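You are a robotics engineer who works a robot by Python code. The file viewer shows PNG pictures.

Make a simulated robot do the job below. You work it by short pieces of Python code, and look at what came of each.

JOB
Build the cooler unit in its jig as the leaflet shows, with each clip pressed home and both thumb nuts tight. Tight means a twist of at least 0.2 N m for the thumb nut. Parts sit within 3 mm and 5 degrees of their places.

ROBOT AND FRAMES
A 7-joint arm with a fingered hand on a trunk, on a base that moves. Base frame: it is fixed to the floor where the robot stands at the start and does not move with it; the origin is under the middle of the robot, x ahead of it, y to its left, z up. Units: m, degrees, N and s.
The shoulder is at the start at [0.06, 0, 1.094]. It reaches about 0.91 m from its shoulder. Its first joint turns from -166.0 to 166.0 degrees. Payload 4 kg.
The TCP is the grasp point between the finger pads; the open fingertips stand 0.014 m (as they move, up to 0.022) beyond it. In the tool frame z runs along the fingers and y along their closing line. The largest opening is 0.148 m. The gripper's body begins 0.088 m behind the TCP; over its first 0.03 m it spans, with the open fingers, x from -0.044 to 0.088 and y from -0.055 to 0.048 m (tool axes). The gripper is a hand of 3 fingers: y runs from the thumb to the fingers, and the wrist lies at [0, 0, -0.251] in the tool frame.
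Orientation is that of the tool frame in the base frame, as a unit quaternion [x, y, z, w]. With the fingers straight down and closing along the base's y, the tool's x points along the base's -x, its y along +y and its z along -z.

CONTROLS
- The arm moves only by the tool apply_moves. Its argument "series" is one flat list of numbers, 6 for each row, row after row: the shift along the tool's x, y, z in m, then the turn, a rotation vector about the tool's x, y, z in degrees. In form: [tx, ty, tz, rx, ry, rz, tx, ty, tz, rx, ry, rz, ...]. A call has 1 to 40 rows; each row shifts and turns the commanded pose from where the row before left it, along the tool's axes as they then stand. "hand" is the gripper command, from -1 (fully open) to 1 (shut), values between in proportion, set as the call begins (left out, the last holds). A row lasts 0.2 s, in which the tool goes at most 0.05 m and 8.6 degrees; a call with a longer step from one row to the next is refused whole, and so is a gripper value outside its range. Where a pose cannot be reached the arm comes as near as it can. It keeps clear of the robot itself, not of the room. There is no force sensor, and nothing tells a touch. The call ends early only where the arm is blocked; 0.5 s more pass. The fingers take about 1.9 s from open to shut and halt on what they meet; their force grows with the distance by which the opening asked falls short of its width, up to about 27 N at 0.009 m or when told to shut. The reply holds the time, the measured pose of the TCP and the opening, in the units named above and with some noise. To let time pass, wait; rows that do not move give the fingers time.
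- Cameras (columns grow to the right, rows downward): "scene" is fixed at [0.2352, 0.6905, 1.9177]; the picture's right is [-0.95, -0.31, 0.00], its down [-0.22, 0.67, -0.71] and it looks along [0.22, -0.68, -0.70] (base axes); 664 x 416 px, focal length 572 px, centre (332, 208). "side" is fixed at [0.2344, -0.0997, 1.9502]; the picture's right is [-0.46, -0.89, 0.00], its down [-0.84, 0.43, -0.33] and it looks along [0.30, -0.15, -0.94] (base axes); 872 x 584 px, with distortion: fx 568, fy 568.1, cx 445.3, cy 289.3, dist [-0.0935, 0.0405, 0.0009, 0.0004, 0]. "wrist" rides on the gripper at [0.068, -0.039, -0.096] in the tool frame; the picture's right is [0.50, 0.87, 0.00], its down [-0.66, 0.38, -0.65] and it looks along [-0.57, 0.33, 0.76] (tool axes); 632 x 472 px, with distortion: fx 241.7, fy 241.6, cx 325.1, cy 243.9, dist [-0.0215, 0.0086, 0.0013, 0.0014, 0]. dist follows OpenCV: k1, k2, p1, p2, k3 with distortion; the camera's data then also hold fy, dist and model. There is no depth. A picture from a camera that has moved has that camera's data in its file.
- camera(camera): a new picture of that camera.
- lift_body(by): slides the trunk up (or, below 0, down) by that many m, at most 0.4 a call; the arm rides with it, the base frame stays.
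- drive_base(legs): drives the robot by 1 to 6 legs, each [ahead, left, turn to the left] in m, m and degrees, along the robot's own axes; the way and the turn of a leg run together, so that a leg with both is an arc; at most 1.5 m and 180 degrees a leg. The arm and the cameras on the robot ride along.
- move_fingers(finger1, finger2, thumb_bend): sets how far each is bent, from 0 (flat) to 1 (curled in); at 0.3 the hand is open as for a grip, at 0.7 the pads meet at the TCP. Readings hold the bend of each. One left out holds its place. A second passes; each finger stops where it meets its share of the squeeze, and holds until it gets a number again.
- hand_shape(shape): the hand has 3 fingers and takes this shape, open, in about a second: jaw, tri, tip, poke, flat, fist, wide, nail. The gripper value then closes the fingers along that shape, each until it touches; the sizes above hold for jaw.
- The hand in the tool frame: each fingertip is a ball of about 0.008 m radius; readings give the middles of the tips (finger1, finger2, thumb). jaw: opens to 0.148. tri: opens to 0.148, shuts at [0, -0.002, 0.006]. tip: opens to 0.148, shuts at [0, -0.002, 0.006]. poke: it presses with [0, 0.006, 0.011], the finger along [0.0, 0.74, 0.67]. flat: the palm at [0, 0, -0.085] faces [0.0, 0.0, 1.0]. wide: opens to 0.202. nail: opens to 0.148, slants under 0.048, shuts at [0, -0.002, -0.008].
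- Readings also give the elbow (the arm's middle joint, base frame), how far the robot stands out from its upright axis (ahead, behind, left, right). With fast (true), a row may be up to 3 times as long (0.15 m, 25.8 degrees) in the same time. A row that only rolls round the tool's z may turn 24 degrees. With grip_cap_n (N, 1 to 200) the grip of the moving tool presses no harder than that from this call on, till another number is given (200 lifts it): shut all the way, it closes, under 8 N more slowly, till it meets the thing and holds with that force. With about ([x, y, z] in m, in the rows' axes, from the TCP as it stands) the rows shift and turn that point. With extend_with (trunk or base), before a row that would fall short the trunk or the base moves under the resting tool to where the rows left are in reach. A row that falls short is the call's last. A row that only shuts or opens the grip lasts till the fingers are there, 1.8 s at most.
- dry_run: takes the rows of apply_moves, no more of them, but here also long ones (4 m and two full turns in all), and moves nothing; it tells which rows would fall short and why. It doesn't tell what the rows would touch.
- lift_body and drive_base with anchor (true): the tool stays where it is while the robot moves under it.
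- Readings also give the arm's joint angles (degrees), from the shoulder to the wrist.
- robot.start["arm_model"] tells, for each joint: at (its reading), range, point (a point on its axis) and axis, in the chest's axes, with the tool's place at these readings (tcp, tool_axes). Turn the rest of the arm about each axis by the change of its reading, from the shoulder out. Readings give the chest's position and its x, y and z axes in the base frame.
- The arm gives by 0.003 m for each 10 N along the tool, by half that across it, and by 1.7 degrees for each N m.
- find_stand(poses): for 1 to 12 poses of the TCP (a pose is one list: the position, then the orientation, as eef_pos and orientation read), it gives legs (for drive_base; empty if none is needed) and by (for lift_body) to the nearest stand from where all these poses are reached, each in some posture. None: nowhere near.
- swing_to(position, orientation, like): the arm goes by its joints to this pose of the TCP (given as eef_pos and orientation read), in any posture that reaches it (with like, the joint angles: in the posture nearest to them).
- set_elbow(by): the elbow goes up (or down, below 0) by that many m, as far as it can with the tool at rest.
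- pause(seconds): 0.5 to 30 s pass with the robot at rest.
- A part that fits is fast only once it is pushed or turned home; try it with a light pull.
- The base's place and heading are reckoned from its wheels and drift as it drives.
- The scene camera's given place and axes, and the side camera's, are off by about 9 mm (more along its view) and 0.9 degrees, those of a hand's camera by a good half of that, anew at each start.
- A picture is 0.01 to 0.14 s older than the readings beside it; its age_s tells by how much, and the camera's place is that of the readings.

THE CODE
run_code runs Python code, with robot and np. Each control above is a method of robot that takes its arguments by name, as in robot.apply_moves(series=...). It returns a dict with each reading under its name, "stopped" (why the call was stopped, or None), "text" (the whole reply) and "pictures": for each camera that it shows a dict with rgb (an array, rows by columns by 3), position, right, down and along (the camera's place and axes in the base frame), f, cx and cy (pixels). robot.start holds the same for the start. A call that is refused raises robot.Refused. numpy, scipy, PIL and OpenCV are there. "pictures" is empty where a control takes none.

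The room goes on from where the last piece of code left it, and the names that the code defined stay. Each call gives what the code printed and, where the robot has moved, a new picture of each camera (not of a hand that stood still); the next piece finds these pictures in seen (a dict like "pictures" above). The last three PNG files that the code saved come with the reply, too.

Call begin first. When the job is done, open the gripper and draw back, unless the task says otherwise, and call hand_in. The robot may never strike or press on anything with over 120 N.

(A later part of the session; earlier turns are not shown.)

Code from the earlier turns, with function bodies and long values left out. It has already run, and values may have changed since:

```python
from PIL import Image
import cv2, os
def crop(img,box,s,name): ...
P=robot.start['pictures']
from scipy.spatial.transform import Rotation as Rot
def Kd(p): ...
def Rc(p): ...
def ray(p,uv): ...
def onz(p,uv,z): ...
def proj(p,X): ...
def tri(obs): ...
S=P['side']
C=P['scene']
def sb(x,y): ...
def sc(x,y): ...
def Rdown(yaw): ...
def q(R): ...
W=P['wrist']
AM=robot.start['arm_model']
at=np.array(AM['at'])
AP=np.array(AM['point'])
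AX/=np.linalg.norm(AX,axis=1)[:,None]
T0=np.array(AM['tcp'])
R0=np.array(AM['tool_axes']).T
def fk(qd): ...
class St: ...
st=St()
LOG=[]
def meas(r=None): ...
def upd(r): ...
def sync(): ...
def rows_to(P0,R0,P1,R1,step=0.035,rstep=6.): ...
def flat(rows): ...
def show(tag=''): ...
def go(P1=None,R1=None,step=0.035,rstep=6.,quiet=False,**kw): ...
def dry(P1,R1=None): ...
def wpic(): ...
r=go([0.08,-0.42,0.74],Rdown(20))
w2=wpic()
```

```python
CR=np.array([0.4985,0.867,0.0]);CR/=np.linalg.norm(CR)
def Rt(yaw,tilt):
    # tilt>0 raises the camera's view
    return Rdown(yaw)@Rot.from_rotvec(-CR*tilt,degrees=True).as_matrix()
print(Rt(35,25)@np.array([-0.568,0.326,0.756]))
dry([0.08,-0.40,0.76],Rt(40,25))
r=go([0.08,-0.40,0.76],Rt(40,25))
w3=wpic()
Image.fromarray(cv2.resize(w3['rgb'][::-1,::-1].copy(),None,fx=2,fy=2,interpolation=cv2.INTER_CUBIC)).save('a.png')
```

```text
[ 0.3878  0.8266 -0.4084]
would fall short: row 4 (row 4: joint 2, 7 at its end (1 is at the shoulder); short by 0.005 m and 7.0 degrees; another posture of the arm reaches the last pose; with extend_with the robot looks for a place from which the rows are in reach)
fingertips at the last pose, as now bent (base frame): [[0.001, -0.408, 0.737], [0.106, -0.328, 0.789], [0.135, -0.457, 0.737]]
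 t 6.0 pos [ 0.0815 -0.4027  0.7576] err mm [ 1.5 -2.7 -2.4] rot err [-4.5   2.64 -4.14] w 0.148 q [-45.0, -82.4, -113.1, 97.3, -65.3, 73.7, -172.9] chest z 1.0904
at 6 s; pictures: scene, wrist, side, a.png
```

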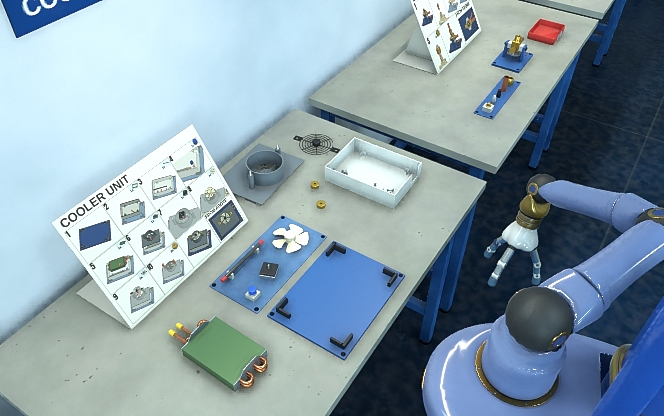

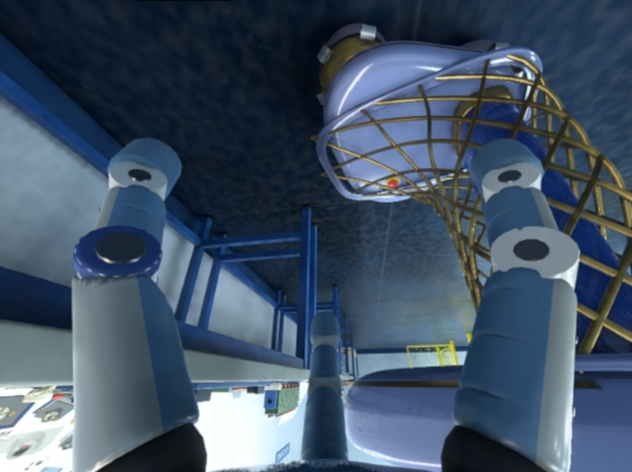

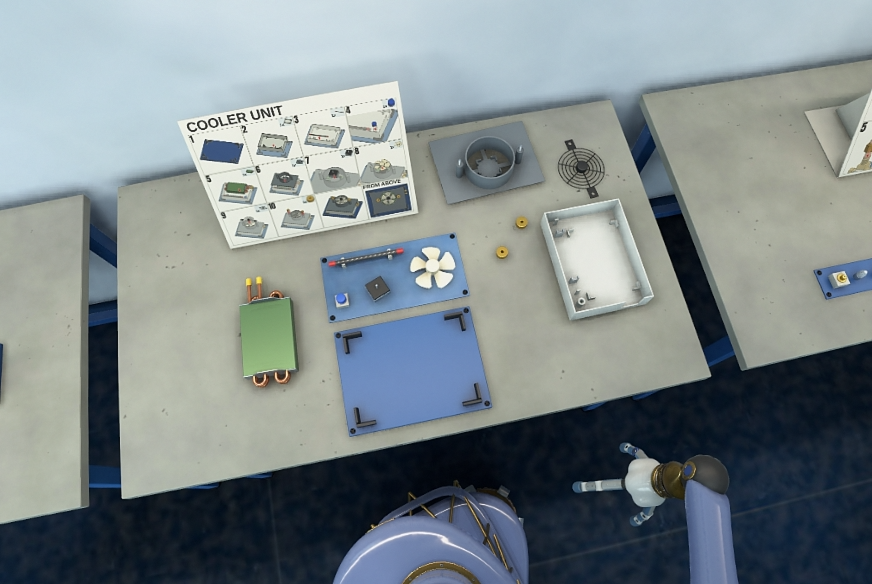

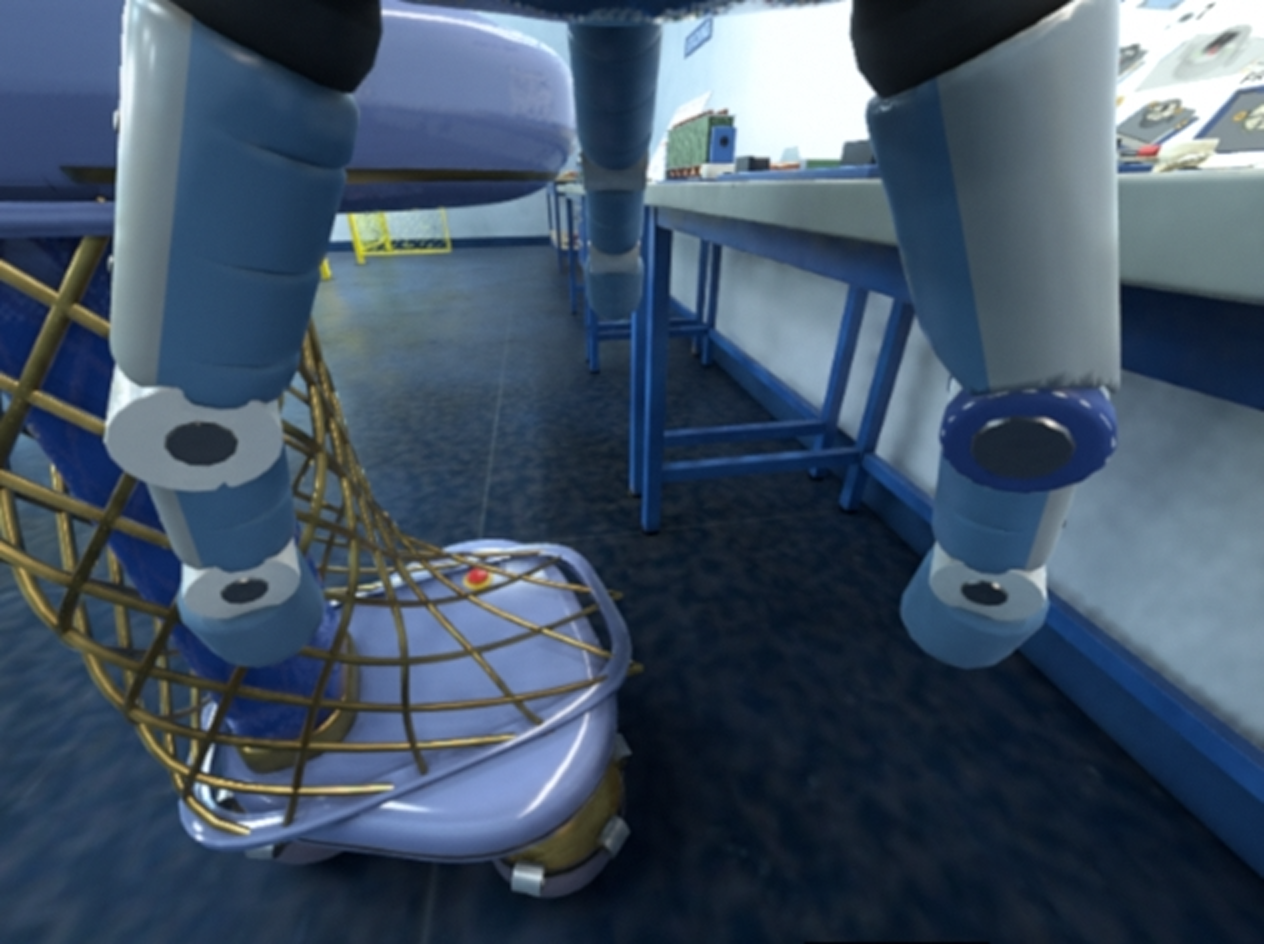

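```python
print(r['text']); sync()
print(w3['position'],w3['along'])
def unflip(x,y,s=2): return (631-((x+.5)/s-.5),471-((y+.5)/s-.5))
for n,(x,y) in dict(shelf_bot=(450,205),shelf_bot2=(520,195),shelf_front=(572,130),ring=(60,235),ringtop=(60,203),tab_top=(800,180),tab_bot=(800,232),tab_top2=(1200,175),tab_bot2=(1200,295),tabfar=(650,186)).items():
    o,d=ray(w3,unflip(x,y)); print(n,d,'elev',np.degrees(np.arcsin(d[2])),'y=-.12',o+d*(-.12-o[1])/d[1],'y=0',o+d*(0-o[1])/d[1], 'edge',o+d*(0.36-o@[0.9645,-0.264,0])/(d@[0.9645,-0.264,0]))
```

```text
t: 6.0
eef_pos: [0.0815, -0.4027, 0.7576]
orientation: [-0.302, 0.938, 0.132, 0.111]
grip_width: 0.148
shape: jaw
bend: [0.3, 0.3, 0.3]
fingertips: [[0.0709, 0.0406, 0.0058], [-0.0713, 0.041, 0.0058], [0.0003, -0.0817, 0.0059]]
joint angles: [-45.0, -82.4, -113.1, 97.3, -65.3, 73.7, -172.9]
elbow: [-0.1536, -0.2581, 1.1227]
out of reach, approached as far as the arm can: row 6 (row 6: joint 2, 7 at its end (1 is at the shoulder); short by 0.003 m and 5.0 degrees)
joints allow a turn about the tool's z of: [360.0, 0.0]
trunk travel left (down, up): [-0.529, 0.061]
robot x, y, heading: [-0.0005, -0.0017, -0.0]
stands out: [0.261, 0.285, 0.317, 0.543]
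chest position: [0.0, 0.001, 1.0904]
chest axes: [[1.0, 0.0, 0.0], [0.0, 1.0, 0.0001], [0.0, -0.0001, 1.0]]
[ 0.039  -0.4991  0.8213] [ 0.3512  0.7988 -0.4885]
shelf_bot [ 0.1297  0.9912 -0.0271] elev -1.55092255851656 y=-.12 [ 0.0886 -0.12    0.8109] y=0 [0.1043 0.     0.8077] edge [-0.1419 -1.8821  0.8591]
shelf_bot2 [ 0.2513  0.9678 -0.0136] elev -0.7772300912005256 y=-.12 [ 0.1374 -0.12    0.816 ] y=0 [0.1686 0.     0.8143] edge [ -3.6171 -14.5785   1.0186]
shelf_front [0.3445 0.935  0.0842] elev 4.832696562675833 y=-.12 [ 0.1787 -0.12    0.8555] y=0 [0.2229 0.     0.8663] edge [0.8079 1.588  1.0094]
ring [-0.3788  0.9242 -0.0479] elev -2.7438561384190865 y=-.12 [-0.1164 -0.12    0.8017] y=0 [-0.1656  0.      0.7954] edge [ 0.1575 -0.7882  0.8363]
ringtop [-0.3652  0.9309 -0.0113] elev -0.6476383093150304 y=-.12 [-0.1097 -0.12    0.8167] y=0 [-0.1568  0.      0.8152] edge [ 0.1554 -0.7959  0.8249]
tab_top [0.681  0.7323 0.0051] elev 0.2905807317401817 y=-.12 [ 0.3916 -0.12    0.8239] y=0 [0.5032 0.     0.8248] edge [ 0.3191 -0.198   0.8234]
tab_bot [ 0.6886  0.7211 -0.076 ] elev -4.3580415008843305 y=-.12 [ 0.401  -0.12    0.7814] y=0 [0.5156 0.     0.7687] edge [ 0.316  -0.209   0.7907]
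tab_top2 [0.9452 0.3265 0.0033] elev 0.188864466101456 y=-.12 [ 1.1364 -0.12    0.8251] y=0 [1.4838 0.     0.8263] edge [ 0.2573 -0.4237  0.8221]
tab_bot2 [ 0.9536  0.2712 -0.131 ] elev -7.526088191089769 y=-.12 [ 1.3717 -0.12    0.6382] y=0 [ 1.7936 -0.      0.5803] edge [ 0.2533 -0.4381  0.7919]
tabfar [ 0.4704  0.8825 -0.002 ] elev -0.1159826527528355 y=-.12 [ 0.2411 -0.12    0.8204] y=0 [0.305  0.     0.8202] edge [0.4452 0.263  0.8196]
at 6 s; pictures: none, as the robot has not moved
```

```python
def go(P1=None,R1=None,step=0.035,rstep=6.,quiet=False,check=True,**kw):
    P1=st.P.copy() if P1 is None else np.array(P1,float); R1=st.R if R1 is None else R1
    rows=rows_to(st.P,st.R,P1,R1,step,rstep)
    if check and (np.linalg.norm(P1-st.P)>0.03 or Rot.from_matrix(st.R.T@R1).magnitude()>0.1):
        t=robot.dry_run(series=flat(rows_to(st.P,st.R,P1,R1,0.05,8.)))['text']
        if not t.startswith('every row'): raise RuntimeError(t)
    for i in range(0,len(rows),40):
        r=upd(robot.apply_moves(series=flat(rows[i:i+40]),**kw))
        if r.get('stopped') or 'out of reach' in r['text']:
            print(r['text']); sync(); raise RuntimeError('stopped/short')
    st.P=P1;st.R=R1.copy()
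    if not quiet: show()
    return r
def swing(P1,R1,like=None):
    kw={} if like is None else dict(like=[float(x) for x in like])
    r=upd(robot.swing_to(position=[float(x) for x in P1],orientation=q(R1),**kw))
    st.P=np.array(P1,float);st.R=R1.copy();show('swing');return r
go([0.08,-0.40,1.0],Rdown(0))
go([0.15,-0.35,1.12],Rdown(-20))
r=upd(robot.lift_body(by=0.05)); print(r['text']); sync()
swing([0.42,-0.15,1.10],Rdown(-45),like=[22,20,0,85,0,75,-65])
print(st.r['text'])
```

```text
t 7.9 pos [ 0.0793 -0.4004  0.9991] err mm [-0.7 -0.4 -0.9] rot err [0.   0.23 0.23] w 0.148 q [-32.3, -48.4, -92.3, 112.0, -51.1, 74.1, -132.5] chest z 1.0953
 t 9.3 pos [ 0.1509 -0.3506  1.1192] err mm [ 0.9 -0.6 -0.8] rot err [-0.03  0.47  0.19] w 0.148 q [-29.7, -33.2, -78.3, 106.2, -33.0, 83.0, -111.8] chest z 1.0953
t: 10.4
eef_pos: [0.1502, -0.3504, 1.1677]
orientation: [0.172, 0.985, -0.001, -0.004]
grip_width: 0.148
shape: jaw
bend: [0.3, 0.3, 0.3]
fingertips: [[0.0709, 0.0406, 0.0058], [-0.0713, 0.041, 0.0058], [0.0003, -0.0817, 0.0059]]
joint angles: [-29.7, -33.1, -78.3, 106.0, -32.8, 83.2, -112.1]
elbow: [-0.077, -0.1217, 1.4304]
trunk travel left (down, up): [-0.579, 0.011]
robot x, y, heading: [-0.0005, -0.0017, -0.0]
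stands out: [0.261, 0.285, 0.317, 0.439]
chest position: [-0.0015, 0.0006, 1.1423]
chest axes: [[1.0, 0.0, 0.0001], [0.0, 1.0, 0.0], [-0.0001, 0.0, 1.0]]
swing t 13.0 pos [ 0.4209 -0.1502  1.0987] err mm [ 0.9 -0.2 -1.3] rot err [ 0.24  0.27 -0.03] w 0.148 q [24.4, 9.0, 2.0, 109.1, -0.3, 62.2, -67.3] chest z 1.1438
t: 13.0
eef_pos: [0.4209, -0.1502, 1.0987]
orientation: [0.383, 0.924, 0.001, -0.003]
grip_width: 0.148
shape: jaw
bend: [0.3, 0.3, 0.3]
fingertips: [[0.0709, 0.0406, 0.0058], [-0.0713, 0.041, 0.0058], [0.0003, -0.0817, 0.0059]]
joint angles: [24.4, 9.0, 2.0, 109.1, -0.3, 62.2, -67.3]
elbow: [0.1427, -0.0356, 1.4721]
trunk travel left (down, up): [-0.579, 0.011]
robot x, y, heading: [-0.0005, -0.0017, -0.0]
stands out: [0.51, 0.285, 0.317, 0.261]
chest position: [-0.001, -0.0005, 1.1438]
chest axes: [[1.0, 0.0, -0.0001], [0.0, 1.0, 0.0001], [0.0001, -0.0001, 1.0]]
at 13 s; pictures: scene, wrist, side
```

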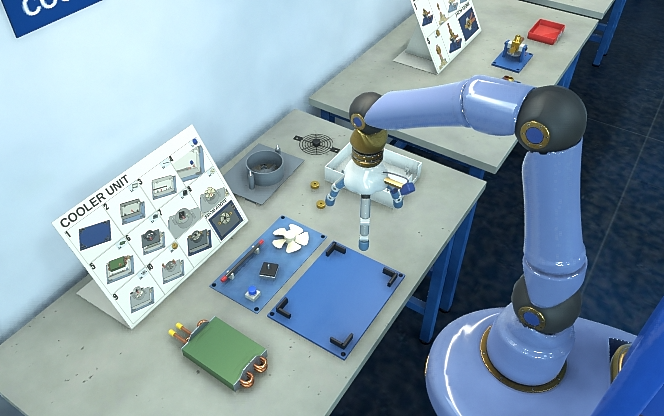

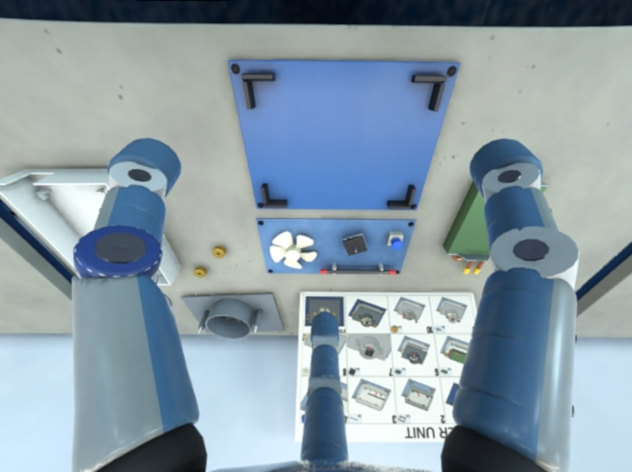

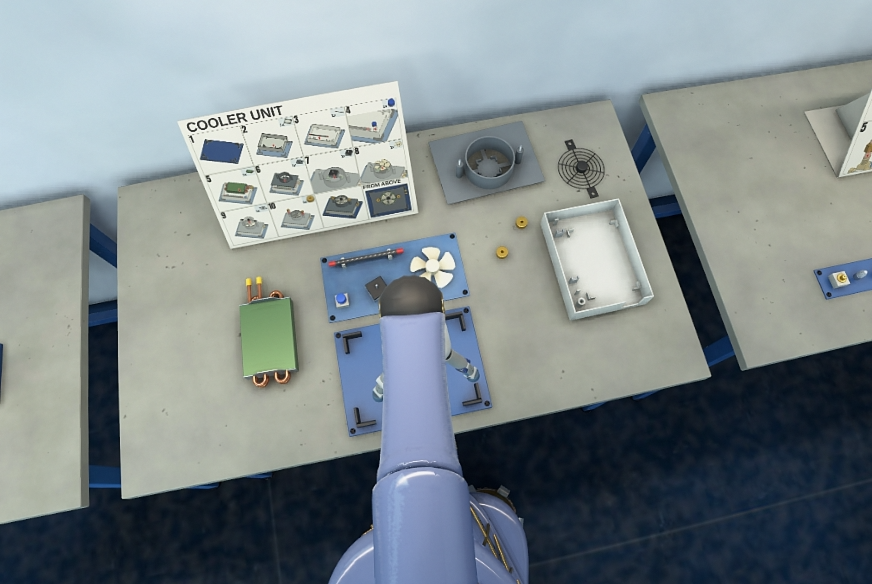

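```python
def fkb(r):
    p,R,_=fk(np.array(r['joint angles'])); A=np.array(r['chest axes']).T
    return np.array(r['chest position'])+A@p, A@R
for i in range(8):
    r=upd(robot.pause(seconds=0.5)); w=wpic()
    Pm,Rm=meas(r); pf,Rf=fkb(r)
    print(np.round((Pm-st.P)*1e3,1),np.round(Rot.from_matrix(Rm@st.R.T).as_rotvec(degrees=True),2),'fk',np.round((pf-st.P)*1e3,1),np.round(Rot.from_matrix(Rf@st.R.T).as_rotvec(degrees=True),2),r['joint angles'],r['chest position'],'cam',st.R.T@(w['position']-st.P),st.R.T@w['along'])
```

```text
[ 0.8 -0.2 -1. ] [ 0.24  0.27 -0.03] fk [-1.2 -0.3  0. ] [ 0.22  0.23 -0.03] [24.4, 9.0, 1.9, 109.1, -0.2, 62.2, -67.4] [-0.0011, -0.0003, 1.1438] cam [ 0.0687 -0.0377 -0.0968] [-0.5638  0.3263  0.7587]
[ 0.8 -0.2 -1. ] [ 0.24  0.27 -0.03] fk [-1.2 -0.4  0. ] [ 0.22  0.23 -0.03] [24.4, 9.0, 1.9, 109.1, -0.2, 62.2, -67.4] [-0.0011, -0.0004, 1.1438] cam [ 0.0687 -0.0377 -0.0968] [-0.5639  0.3263  0.7586]
[ 0.8 -0.2 -1. ] [ 0.24  0.27 -0.03] fk [-1.2 -0.4  0. ] [ 0.22  0.23 -0.03] [24.4, 9.0, 1.9, 109.1, -0.2, 62.2, -67.4] [-0.0011, -0.0004, 1.1438] cam [ 0.0687 -0.0377 -0.0968] [-0.5639  0.3263  0.7586]
[ 0.8 -0.2 -1. ] [ 0.24  0.27 -0.03] fk [-1.2 -0.4  0. ] [ 0.22  0.23 -0.03] [24.4, 9.0, 1.9, 109.1, -0.2, 62.2, -67.4] [-0.0011, -0.0004, 1.1438] cam [ 0.0687 -0.0377 -0.0968] [-0.5639  0.3263  0.7586]
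[ 0.8 -0.2 -1. ] [ 0.24  0.27 -0.03] fk [-1.2 -0.4  0. ] [ 0.22  0.23 -0.03] [24.4, 9.0, 1.9, 109.1, -0.2, 62.2, -67.4] [-0.0011, -0.0004, 1.1438] cam [ 0.0687 -0.0377 -0.0968] [-0.5639  0.3263  0.7586]
[ 0.8 -0.2 -1. ] [ 0.24  0.27 -0.03] fk [-1.2 -0.4  0. ] [ 0.22  0.23 -0.03] [24.4, 9.0, 1.9, 109.1, -0.2, 62.2, -67.4] [-0.0011, -0.0004, 1.1438] cam [ 0.0687 -0.0377 -0.0968] [-0.5639  0.3263  0.7587]
[ 0.8 -0.2 -1. ] [ 0.24  0.27 -0.03] fk [-1.2 -0.4  0. ] [ 0.22  0.23 -0.03] [24.4, 9.0, 1.9, 109.1, -0.2, 62.2, -67.4] [-0.0011, -0.0004, 1.1438] cam [ 0.0687 -0.0377 -0.0968] [-0.5639  0.3263  0.7587]
[ 0.8 -0.2 -1. ] [ 0.24  0.27 -0.03] fk [-1.2 -0.4  0. ] [ 0.22  0.23 -0.03] [24.4, 9.0, 1.9, 109.1, -0.2, 62.2, -67.4] [-0.0011, -0.0004, 1.1438] cam [ 0.0687 -0.0377 -0.0968] [-0.5638  0.3263  0.7587]
at 17 s; pictures: scene, wrist, side
```

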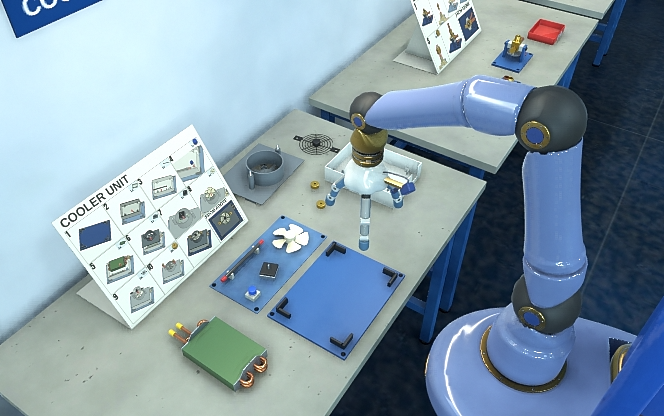

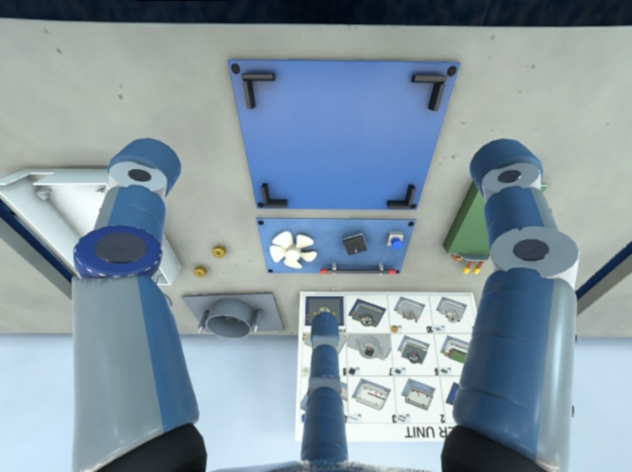

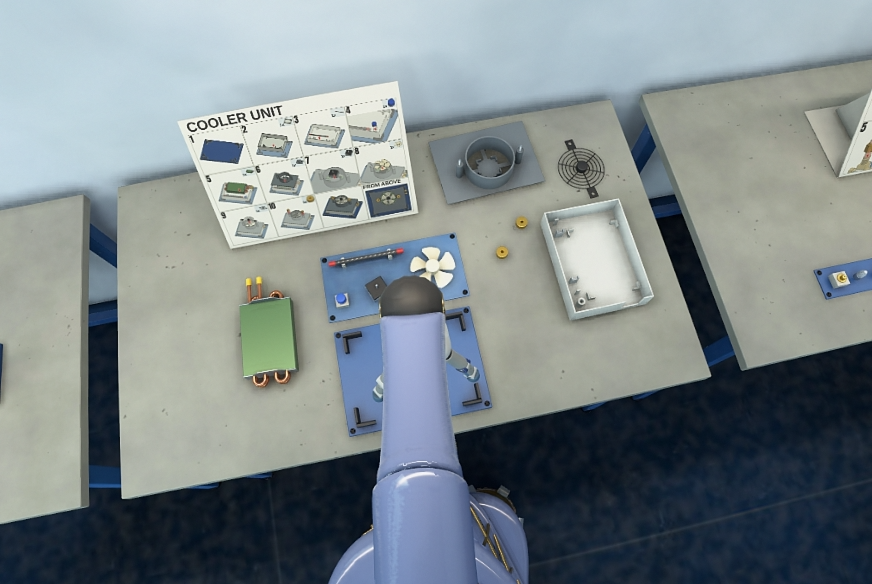

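```python
upd(robot.hand_shape(shape='wide'))
VIEWS=[]
def snap(tag='',wait=0.5):
    if wait: upd(robot.pause(seconds=wait))
    w=wpic(); v=dict(w); v['r']={k:x for k,x in st.r.items() if k not in('pictures','text')}; v['Pc']=st.P.copy(); v['Rc']=st.R.copy(); v['tag']=tag; v['id']=len(VIEWS)
    VIEWS.append(v); return v
CAM=np.array([0.069,-0.0394,-0.0962]); ALONG=np.array([-0.5679,0.3259,0.7559])
def lookpose(target,dist,yaw,tilt):
    R=Rt(yaw,tilt); c=np.array(target)-dist*(R@ALONG); return c-R@CAM,R
snap()
tg=[0.53,-0.14,0.825]
for d,yaw,tilt in [(0.36,-45,-15),(0.36,-45,-35),(0.30,-75,-25),(0.33,-110,-15),(0.33,-140,-20),(0.36,-170,-30),(0.36,-90,0),(0.32,-45,5),(0.30,-10,-10),(0.33,25,-20),(0.34,45,-5),(0.42,0,-25)]:
    Pp,Rp=lookpose(tg,d,yaw,tilt)
    if Pp[2]<0.97: Pp[2]=0.97
    try:
        go(Pp,Rp); snap()
    except RuntimeError as e: print('skip',d,yaw,tilt,str(e)[:200])
def sheet(vs,name,cols=3,s=0.7):
    ims=[cv2.resize(v['rgb'],None,fx=s,fy=s,interpolation=cv2.INTER_AREA) for v in vs]
    for im,v in zip(ims,vs): cv2.putText(im,str(v.get('id','')),(5,20),0,0.7,(255,0,0),2)
    while len(ims)%cols: ims.append(np.zeros_like(ims[0]))
    Image.fromarray(np.vstack([np.hstack(ims[i:i+cols]) for i in range(0,len(ims),cols)])).save(name)
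sheet(VIEWS,'a.png',4,0.55)
```

```text
t 19.6 pos [ 0.4295 -0.1125  1.0351] err mm [ 1.3  0.1 -0.3] rot err [0.1  0.28 0.04] w 0.1984 q [19.6, 23.6, 3.6, 102.3, -1.8, 69.4, -60.2] chest z 1.1438
 t 21.3 pos [ 0.5022 -0.133   1.0598] err mm [-1.6 -0.   1.1] rot err [-0.07 -0.01 -0.1 ] w 0.1984 q [17.8, 51.5, 3.2, 55.6, -2.6, 108.0, -59.9] chest z 1.1439
 t 23.3 pos [ 0.4947 -0.1025  0.9924] err mm [ 0.6  1.5 -0.4] rot err [ 0.   -0.08  0.05] w 0.1984 q [19.6, 41.6, 0.4, 82.5, 10.7, 78.8, -38.4] chest z 1.1438
 t 25.6 pos [ 0.5134 -0.0479  1.0087] err mm [-0.7  1.2  0.3] rot err [-0.01  0.19 -0.03] w 0.1984 q [9.9, 30.0, -4.9, 97.3, 18.5, 60.6, -4.5] chest z 1.1438
 t 27.7 pos [ 0.5563 -0.0695  1.015 ] err mm [ 0.2 -0.9 -0.7] rot err [ 0.14  0.07 -0.2 ] w 0.1984 q [11.6, 31.7, -8.3, 94.7, 29.5, 57.1, 14.6] chest z 1.1438
 t 29.9 pos [ 0.5657 -0.1087  1.0534] err mm [-0.6  0.9 -2.1] rot err [ 0.02  0.04 -0.13] w 0.1984 q [16.5, 24.3, -10.5, 102.7, 43.9, 48.8, 26.0] chest z 1.1438
 t 33.8 pos [ 0.4539 -0.0062  1.0002] err mm [ 1.8 -1.6 -0.7] rot err [-0.16 -0.   -0.  ] w 0.1984 q [-2.5, 17.9, -3.7, 117.0, 1.5, 45.1, -2.0] chest z 1.1438
 t 36.3 pos [ 0.3938 -0.1028  0.9705] err mm [1.2 0.2 0.5] rot err [-0.1  -0.05  0.18] w 0.1984 q [18.1, 13.1, 1.0, 131.7, -0.3, 30.2, -62.0] chest z 1.1438
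 t 38.6 pos [ 0.4417 -0.1702  0.9738] err mm [-1.3  1.4 -0.1] rot err [0.12 0.34 0.18] w 0.1984 q [23.8, 29.3, 4.5, 105.2, -10.5, 54.0, -93.1] chest z 1.1438
 t 40.8 pos [ 0.4872 -0.2016  1.0137] err mm [ 0.8  0.6 -2. ] rot err [ 0.17 -0.08  0.22] w 0.1984 q [21.2, 32.4, 7.7, 93.4, -25.3, 64.2, -116.5] chest z 1.1438
 t 42.9 pos [ 0.4938 -0.2647  0.9979] err mm [-2.7 -0.5  0.2] rot err [ 0.1   0.21 -0.04] w 0.1984 q [40.4, 35.0, 16.2, 90.9, -17.1, 55.6, -152.1] chest z 1.1438
 t 45.7 pos [ 0.4552 -0.1808  1.107 ] err mm [-2.2  0.9 -1.2] rot err [ 0.1   0.16 -0.04] w 0.1984 q [18.8, 28.4, 5.7, 84.0, -19.4, 87.0, -98.9] chest z 1.1438
at 46 s; pictures: scene, wrist, side, a.png
```

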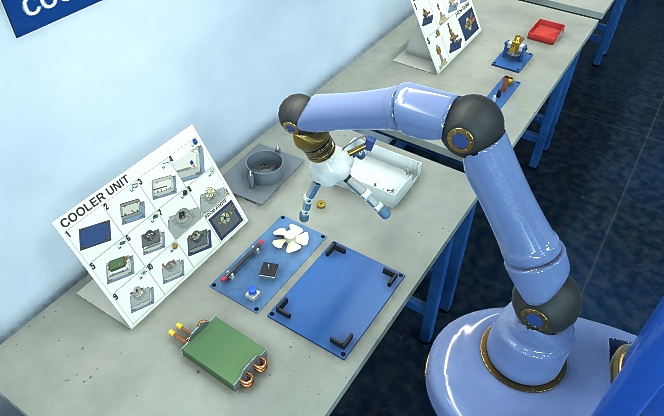

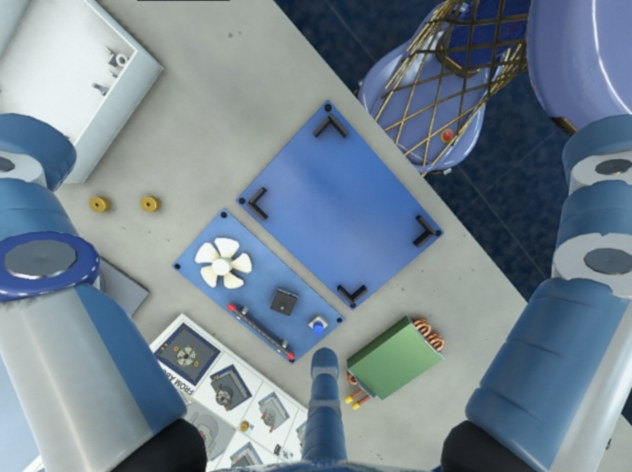

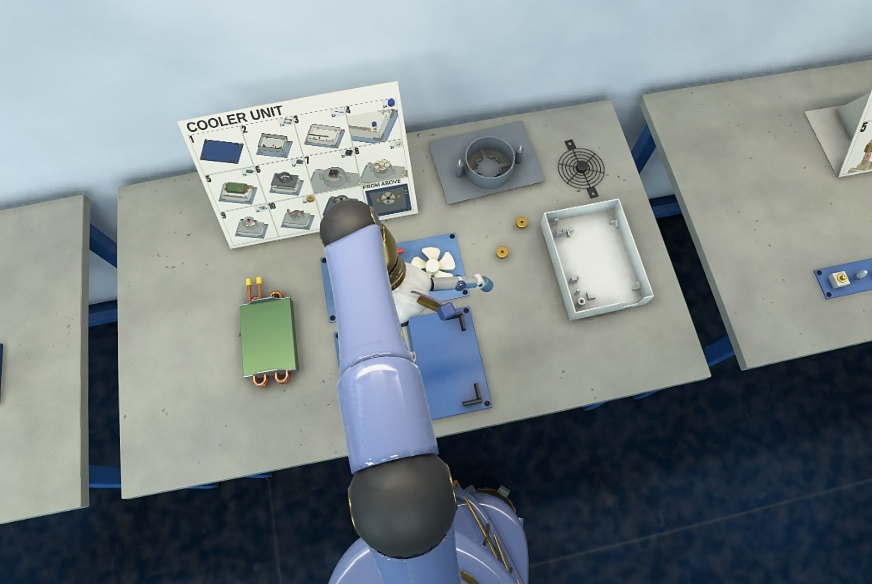

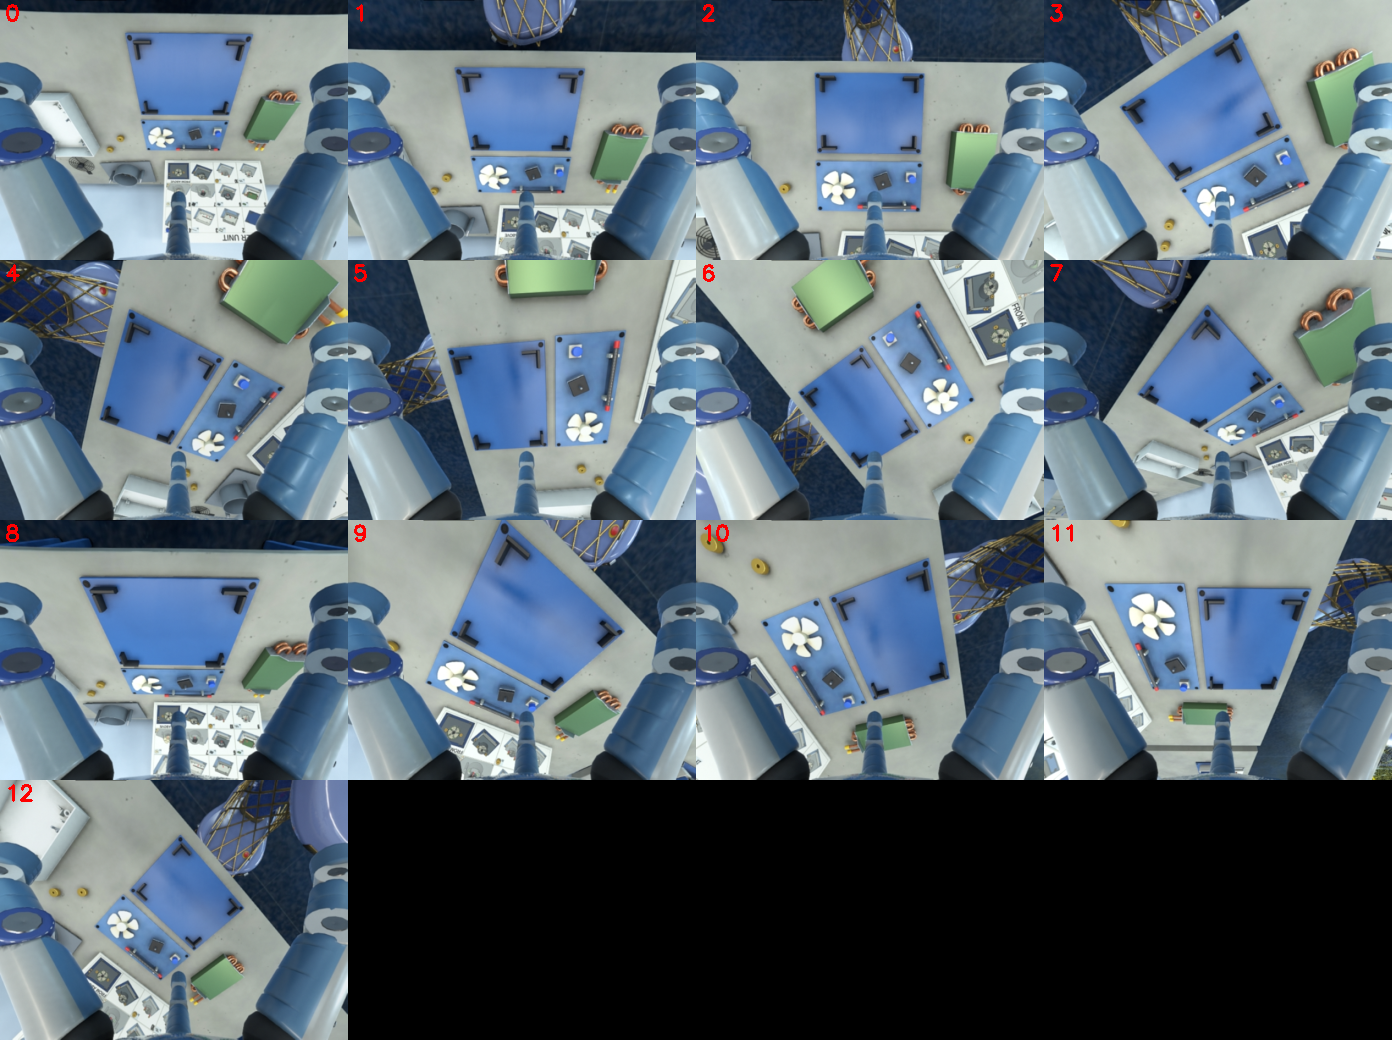

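```python
from scipy.optimize import least_squares
from scipy import ndimage as ndi
names=['jNR','jNL','jFL','jFR','tNR','tNL','tFL','tFR']
a=[(327,107),(438,233),(352,304),(242,201),(225,215),(339,320),(294,360),(177,266)]
b=[(235,68),(453,69),(413,205),(260,205),(261,222),(412,223),(403,271),(270,270)]
X0={}
for n,u,v in zip(names,a,b):
    X,e=tri([(VIEWS[12],u),(VIEWS[0],v)]);print(n,X,e)
    X0[n]=(onz(VIEWS[12],u,0.828)+onz(VIEWS[0],v,0.828))/2
def blob(img,uv,rad,win=7):
    # dark round blob on blue; rad=(px)
    B=img[...,2].astype(float)
    x,y=int(round(uv[0])),int(round(uv[1])); h=int(win+rad*2+3)
    if x<h or y<h or x>=B.shape[1]-h or y>=B.shape[0]-h: return None
    Bs=B[y-h:y+h+1,x-h:x+h+1]
    L=ndi.gaussian_laplace(Bs,max(1.,rad*0.7))
    yy,xx=np.mgrid[-h:h+1,-h:h+1]
    L[np.hypot(xx,yy)>win]=-1e9
    j,i=np.unravel_index(L.argmax(),L.shape); cx,cy=i-h,j-h
    rr=np.hypot(xx-cx,yy-cy)
    bg=np.median(Bs[(rr>rad*1.2+0.7)&(rr<rad*1.2+2)]); fg=Bs[rr<=rad].min()
    if bg-fg<50: return None
    m=Bs<(bg+fg)/2+0.1*(bg-fg)
    lab,n=ndi.label(m); l=lab[j,i]
    if l==0:
        c=lab[(rr<rad)&(lab>0)]
        if len(c)==0: return None
        l=np.bincount(c).argmax()
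    m=ndi.binary_fill_holes(lab==l)
    if m.sum()>np.pi*(rad+1.2)**2*1.1 or m.sum()<0.25*np.pi*rad**2: return None
    md=ndi.binary_dilation(m)
    w=np.clip((bg-Bs)/(0.75*(bg-fg)),0,1)*md; w[ndi.binary_erosion(m)]=1
    return np.array([x+(w*xx).sum()/w.sum(),y+(w*yy).sum()/w.sum()])
def detect(v,X,win=7,cam=None):
    cam=cam or v
    out={}
    for n,x in X.items():
        d=np.linalg.norm(x-cam['position']); 
        z=(x-cam['position'])@cam['along']
        if z<0.03: continue
        uv=proj(cam,x)[0]; u=blob(v['rgb'],uv,0.0055*v['f']/z,win)
        if u is not None: out[n]=u
    return out
OBS=[detect(v,X0) for v in VIEWS]
for v,o in zip(VIEWS,OBS): print(v['id'],{n:np.round(u-proj(v,X0[n])[0],1).tolist() for n,u in o.items()})
```

```text
jNR [ 0.3418 -0.2409  0.8363] [array([0., 0.]), array([-0., -0.])]
jNL [0.4127 0.0174 0.8325] [array([-0. , -0.1]), array([0.1, 0. ])]
jFL [ 0.5999 -0.0376  0.8321] [array([0.2, 0.4]), array([-0.4, -0.2])]
jFR [ 0.526  -0.2901  0.8429] [array([-0.2, -0.5]), array([0.5, 0.2])]
tNR [ 0.5614 -0.3056  0.8388] [array([-0.2, -0.4]), array([0.4, 0.1])]
tNL [ 0.6431 -0.0394  0.8274] [array([0.2, 0.3]), array([-0.3, -0.1])]
tFL [ 0.7709 -0.0664  0.8259] [array([1.1, 2.1]), array([-1.9, -0.9])]
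tFR [ 0.6885 -0.3444  0.8329] [array([-0.1, -0.3]), array([0.2, 0.1])]
0 {'jNR': [-0.0, 1.4], 'jNL': [-2.4, 2.3], 'tNR': [-1.4, 0.8], 'tNL': [-1.0, 0.6], 'tFR': [-0.4, 0.9]}
1 {'jNL': [-3.2, 2.6], 'tNR': [-1.0, 0.6], 'tNL': [-1.7, 0.6], 'tFR': [-0.1, 0.6]}
2 {'tNR': [-1.2, 1.3], 'tNL': [-2.1, 1.1], 'tFR': [-0.1, 1.1]}
3 {'tNR': [-2.4, 1.6], 'tNL': [-4.0, 2.4], 'tFL': [-11.9, 6.5], 'tFR': [-1.4, 0.9]}
4 {'jNL': [-4.1, 7.5], 'jFL': [-4.2, 3.4], 'tNR': [-2.7, 1.3], 'tNL': [-4.8, 3.4], 'tFL': [-8.0, 8.3], 'tFR': [-2.1, 0.5]}
5 {'jNL': [-2.0, 8.3], 'jFL': [-3.9, 6.0], 'tNR': [-2.3, 3.7], 'tNL': [-3.5, 6.6], 'tFR': [-2.4, 2.8]}
6 {'jNL': [1.3, 6.6], 'jFL': [-1.5, 6.2], 'tNR': [-1.0, 4.6], 'tNL': [-0.5, 6.8], 'tFR': [-1.9, 4.1]}
7 {'jNL': [-4.8, 8.1], 'jFL': [-2.4, 3.8], 'tNR': [-1.9, 1.6], 'tNL': [-2.8, 2.6], 'tFL': [-6.3, 5.2], 'tFR': [-0.8, 1.3]}
8 {'jNR': [-3.7, 1.8], 'jNL': [-5.1, 2.8], 'tNR': [-2.8, 0.3], 'tNL': [-2.2, 0.3], 'tFL': [-10.0, 3.0], 'tFR': [-1.4, 0.5]}
9 {'tNR': [-1.5, 0.3], 'tNL': [-1.0, 0.2], 'tFL': [-10.9, -2.4], 'tFR': [-0.1, 0.8]}
10 {'jNR': [3.6, 4.1], 'jFR': [4.6, 2.7], 'tNR': [2.2, 1.6], 'tNL': [1.7, 0.4], 'tFR': [3.4, 2.8]}
11 {'jNR': [2.8, 5.6], 'jFR': [4.7, 4.5], 'tNR': [1.7, 0.9], 'tNL': [1.1, 0.3], 'tFR': [2.7, 2.5]}
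12 {'jNR': [1.3, 0.3], 'jFR': [1.3, -0.5], 'tNR': [-0.3, -0.5], 'tNL': [-0.2, -0.5], 'tFR': [0.4, 0.2]}
at 46 s; pictures: none, as the robot has not moved
```

```python
# nominal camera in tool frame
RCT=np.array([[0.4985,0.867,0.0],[-0.6551,0.3771,-0.6548],[-0.5679,0.3259,0.7559]]).T
u_,s_,vt_=np.linalg.svd(RCT);RCT=u_@vt_
def mkcam(v,pos,R):
    c={k:v[k] for k in ('f','cx','cy','fy','dist','rgb','id') if k in v}; c.update(position=pos,right=R[:,0],down=R[:,1],along=R[:,2]); return c
def rawpose(v,src):
    if src=='cam': return np.array(v['position']),Rc(v)
    if src=='eef': Pp,Rp=meas(v['r'])
    if src=='cmd': Pp,Rp=v['Pc'],v['Rc']
    if src=='fk': Pp,Rp=fkb(v['r'])
    return Pp+Rp@CAM,Rp@RCT
def corr(v,he,src='cam'):
    pos,R=rawpose(v,src); return mkcam(v,pos+R@he[:3],R@Rot.from_rotvec(he[3:]).as_matrix())
def fit(OBS,X0,src,views):
    ns=list(X0)
    def f(x):
        res=[]
        for v,o in zip(views,OBS):
            if not o: continue
            c=corr(v,x[:6],src); ks=list(o)
            res.append((proj(c,np.array([x[6+3*ns.index(k):9+3*ns.index(k)] for k in ks]))-np.array([o[k] for k in ks])).ravel())
        return np.concatenate(res+[1e-2*(x[6:]-np.concatenate([X0[n] for n in ns]))])
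    s=least_squares(f,np.concatenate([np.zeros(6)]+[X0[n] for n in ns]),loss='soft_l1',f_scale=0.7,x_scale=1e-3)
    return s.x[:6],{n:s.x[6+3*i:9+3*i] for i,n in enumerate(ns)},np.sqrt(np.mean(s.fun[:-3*len(ns)]**2))
for src in ('cam','eef','cmd','fk'):
    he,X,rms=fit(OBS,X0,src,VIEWS); print(src,he[:3]*1e3,np.degrees(he[3:]),rms)
    if src=='cam': HE,X1=he,X; print(X)
def ortho(c,org,ex,ey,w,h,res):
    # picture of plane: columns along ex, rows along ey
    xs=(np.arange(int(round(w/res)))+.5)*res-w/2; ys=(np.arange(int(round(h/res)))+.5)*res-h/2
    gx,gy=np.meshgrid(xs,ys); Xw=np.array(org)+gx[...,None]*np.array(ex)+gy[...,None]*np.array(ey)
    uv=projf(c,Xw.reshape(-1,3)).reshape(gx.shape+(2,)).astype(np.float32)
    return cv2.remap(c['rgb'],uv[...,0],uv[...,1],cv2.INTER_CUBIC)
def projf(p,X):
    K,d=Kd(p); Xc=(np.atleast_2d(X)-p['position'])@Rc(p)
    z=np.where(Xc[:,2]>1e-4,Xc[:,2],1e-4)
    x=Xc[:,0]/z;y=Xc[:,1]/z;r2=np.minimum(x*x+y*y,25); g=1+d[0]*r2+d[1]*r2*r2+d[4]*r2**3
    xd=x*g+2*d[2]*x*y+d[3]*(r2+2*x*x); yd=y*g+d[2]*(r2+2*y*y)+2*d[3]*x*y
    return np.stack([K[0,0]*xd+K[0,2],K[1,1]*yd+K[1,2]],1)
proj=projf
U=np.array([0.9645,-0.264,0]);V=np.array([0.264,0.9645,0])
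Image.fromarray(np.vstack([np.hstack([ortho(corr(v,HE),X1[n],-V,-U,0.04,0.04,0.0004) for v in VIEWS]) for n in names])).save('a.png')
```

```text
cam [ 1.1497 -4.4848 -0.9474] [ 0.0765 -0.0888 -0.1087] 0.6934688621503338
{'jNR': array([ 0.3374, -0.2417,  0.8298]), 'jNL': array([0.4095, 0.016 , 0.8291]), 'jFL': array([ 0.598 , -0.0364,  0.8297]), 'jFR': array([ 0.5262, -0.2943,  0.8273]), 'tNR': array([ 0.5639, -0.3125,  0.8247]), 'tNL': array([ 0.6399, -0.0405,  0.8246]), 'tFL': array([ 0.7752, -0.0816,  0.8174]), 'tFR': array([ 0.6916, -0.3481,  0.8244])}
eef [-2.2301 -2.2434  1.3984] [ 0.225   0.4113 -0.4654] 0.6375569517852584
cmd [-0.2191 -4.2418 -1.8988] [ 0.1047  0.1913 -0.3779] 0.8041273787038038
fk [ 0.7439 -4.8815  0.4374] [-0.0487  0.0037 -0.1263] 0.5964379495521748
at 46 s; pictures: a.png
```

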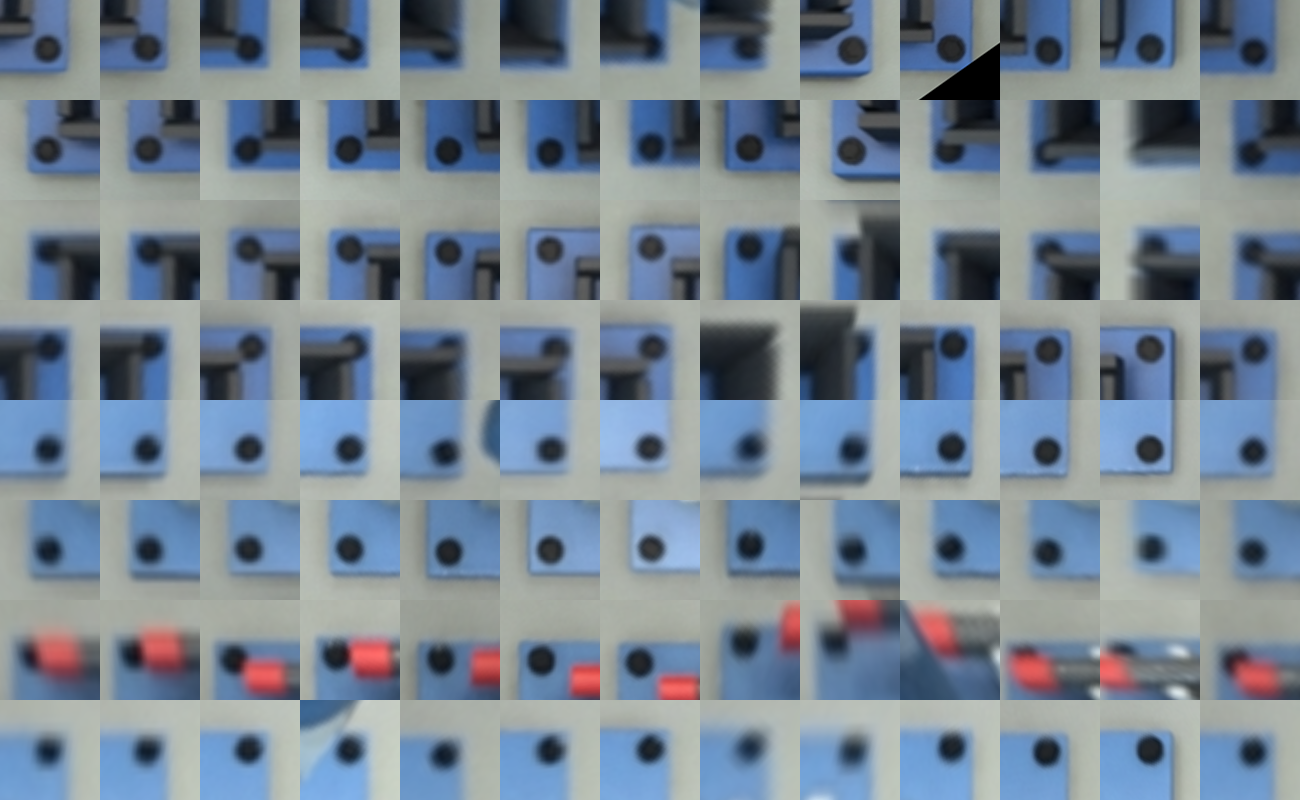

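```python
clean=dict(jNR=[0,1,8,9,10,11,12],jNL=[0,1,2,3,4,5,6,7,8],jFL=[2,3,4,5,6,7],jFR=[9,10,11,12],tNR=range(13),tNL=range(13),tFL=[4,5,6,7],tFR=range(13))
X1['tFL']=X1['tNL']+X1['tFR']-X1['tNR']
def disc(c,X,search=0.004,rad=0.0052,res=0.0002):
    im=ortho(c,X,-V,-U,0.03,0.03,res).astype(float)
    B=im[...,2]; n=B.shape[0]
    k=int(0.0068/res); yy,xx=np.mgrid[-k:k+1,-k:k+1]; rr=np.hypot(xx,yy)*res
    T=np.where(rr<rad-0.0003,-1.,0)/np.sum(rr<rad-0.0003)+np.where((rr>=rad)&(rr<0.0067),1.,0)/np.sum((rr>=rad)&(rr<0.0067))
    bg=np.percentile(B,60)
    Sx=cv2.filter2D(np.minimum(B,bg),-1,T)
    gy,gx=(np.mgrid[:n,:n]+.5)*res-0.015
    Sx[np.hypot(gx,gy)>search]=-1e9
    j,i=np.unravel_index(Sx.argmax(),Sx.shape)
    w=np.clip(Sx-0.9*Sx.max(),0,None); 
    dx,dy=(w*gx).sum()/w.sum(),(w*gy).sum()/w.sum()
    return proj(c,X-V*dx-U*dy)[0],Sx.max(),(dx,dy)
OBS=[{n:disc(corr(v,HE),X1[n])[0] for n in names if v['id'] in clean[n]} for v in VIEWS]
for src in ('cam','eef','cmd','fk'):
    he,X,rms=fit(OBS,X1,src,VIEWS); print(src,he[:3]*1e3,np.degrees(he[3:]),rms)
    print({n:np.round(x,4).tolist() for n,x in X.items()})
    print('  jig',np.linalg.norm(X['jNR']-X['jNL']),np.linalg.norm(X['jFR']-X['jFL']),np.linalg.norm(X['jNR']-X['jFR']),np.linalg.norm(X['jNL']-X['jFL']))
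for v in VIEWS:
    pc,Rcc=rawpose(v,'cam'); s=''
    for src in ('eef','cmd','fk'):
        p_,R_=rawpose(v,src); s+=f" {src} {np.round((p_-pc)*1e3,1)} {np.round(Rot.from_matrix(R_@Rcc.T).as_rotvec(degrees=True),2)}"
    print(v['id'],s)
```

```text
cam [ 1.7248 -4.9256 -0.3587] [ 0.0193 -0.191  -0.0412] 0.4736717236022089
{'jNR': [0.3376, -0.2414, 0.8293], 'jNL': [0.41, 0.0163, 0.8291], 'jFL': [0.5981, -0.0366, 0.8297], 'jFR': [0.5254, -0.2944, 0.8301], 'tNR': [0.5637, -0.3123, 0.8245], 'tNL': [0.6399, -0.0409, 0.8242], 'tFL': [0.7671, -0.0765, 0.8238], 'tFR': [0.691, -0.3481, 0.824]}
  jig 0.2677014889007198 0.2679351682006321 0.19512818604519636 0.19538566715844624
eef [-2.0408 -3.0253  1.1924] [ 0.1293  0.3688 -0.3887] 0.4919578170833421
{'jNR': [0.3393, -0.2435, 0.8293], 'jNL': [0.41, 0.0136, 0.8287], 'jFL': [0.5976, -0.0376, 0.8305], 'jFR': [0.5274, -0.2947, 0.8282], 'tNR': [0.5651, -0.3122, 0.8244], 'tNL': [0.6393, -0.0416, 0.8248], 'tFL': [0.7641, -0.0753, 0.8275], 'tFR': [0.6918, -0.3466, 0.8244]}
  jig 0.266670310829634 0.2665463899642908 0.19489575232511475 0.19455629639702252
cmd [ 0.6295 -4.3739 -1.2672] [ 0.0808  0.0536 -0.3091] 0.6535465817579665
{'jNR': [0.3368, -0.2446, 0.8256], 'jNL': [0.4088, 0.0164, 0.8256], 'jFL': [0.6, -0.0364, 0.8261], 'jFR': [0.5271, -0.2968, 0.8302], 'tNR': [0.5661, -0.315, 0.8226], 'tNL': [0.6419, -0.0405, 0.822], 'tFL': [0.7705, -0.0759, 0.8226], 'tFR': [0.6946, -0.3505, 0.8227]}
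  jig 0.27068046353064024 0.27047450490859554 0.1974209102438568 0.19843630290727562
fk [ 0.7916 -4.602   0.1876] [-0.0662 -0.0138 -0.1227] 0.34118208367965414
{'jNR': [0.3374, -0.2428, 0.828], 'jNL': [0.4094, 0.0149, 0.8285], 'jFL': [0.598, -0.0379, 0.8284], 'jFR': [0.5264, -0.2957, 0.8279], 'tNR': [0.5635, -0.3136, 0.8249], 'tNL': [0.6395, -0.0421, 0.8247], 'tFL': [0.7659, -0.0776, 0.8255], 'tFR': [0.6905, -0.3491, 0.8249]}
  jig 0.2675861862810523 0.2675286622002075 0.19627504991957423 0.1959035737334401
0  eef [-0.2 -1.5 -1.1] [ 0.1   0.06 -0.12] cmd [-1.5 -1.  -0.6] [-0.14 -0.22 -0.09] fk [-2.2 -1.6 -0.2] [ 0.07  0.01 -0.13]
1  eef [-0.3 -0.7 -0.5] [-0.09 -0.   -0.03] cmd [-2.1 -0.5 -0.5] [-0.14 -0.17 -0.07] fk [-2.2 -0.9  0.6] [-0.04 -0.04 -0.18]
2  eef [-1.2 -1.   0.4] [-0.01 -0.11 -0.09] cmd [ 0.3 -0.9 -0.4] [ 0.06 -0.1   0.01] fk [-1.9 -1.1  0.2] [-0.13 -0.   -0.07]
3  eef [ 0.1  1.4 -0.6] [-0.19 -0.07 -0.07] cmd [-0.5 -0.2 -0.6] [-0.2   0.01 -0.12] fk [-1.8 -0.   0. ] [-0.12  0.03 -0.05]
4  eef [1.4 2.  0.6] [-0.28  0.06 -0.14] cmd [1.5 0.5 0.6] [-0.2  -0.2  -0.21] fk [0.4 0.3 1.1] [-0.21 -0.02 -0.12]
5  eef [ 1.9 -0.2 -0.7] [-0.04 -0.05 -0.14] cmd [ 2.   0.5 -0.3] [-0.12  0.06 -0.05] fk [ 0.8  0.  -1. ] [-0.16  0.08 -0.15]
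6  eef [ 1.5  0.9 -1.2] [ 0.1   0.1  -0.05] cmd [2.5 0.  1. ] [ 0.    0.19 -0.15] fk [ 0.9 -0.2  1.3] [-0.01  0.13 -0.15]
7  eef [ 1.   0.  -1.2] [-0.1   0.05 -0.12] cmd [-1.1  1.6 -0.5] [-0.1   0.05  0.05] fk [-0.6  1.  -0.8] [-0.11  0.01 -0.1 ]
8  eef [-0.3  0.8 -0.7] [ 0.04 -0.07 -0.24] cmd [-1.7  0.3 -1.3] [ 0.2  -0.17 -0.16] fk [-0.9  0.3 -0.6] [-0.02 -0.11 -0.18]
9  eef [-2.3  0.6 -0. ] [ 0.09 -0.07 -0.21] cmd [-1.1 -0.6  0.2] [-0.11 -0.17 -0.17] fk [-1.9 -0.6 -0.5] [ 0.01 -0.08 -0.09]
10  eef [ 0.  -1.9 -0.9] [-0.08 -0.12 -0.17] cmd [-0.3 -2.4  1.2] [-0.12 -0.01 -0.29] fk [-0.3 -2.6  0.7] [ 0.02 -0.1  -0.09]
11  eef [-1.8 -2.3  0.5] [ 0.05 -0.04  0.05] cmd [ 0.9 -1.6  0.4] [-0.05 -0.24  0.25] fk [-1.2 -2.5 -0.2] [ 0.06 -0.15 -0.07]
12  eef [-0.2 -0.6 -0.9] [-0.05 -0.06 -0.15] cmd [ 0.9 -0.7  0.2] [-0.26 -0.33 -0.08] fk [-1.1 -1.1 -0.2] [-0.03 -0.28 -0.09]
at 46 s; pictures: none, as the robot has not moved
```

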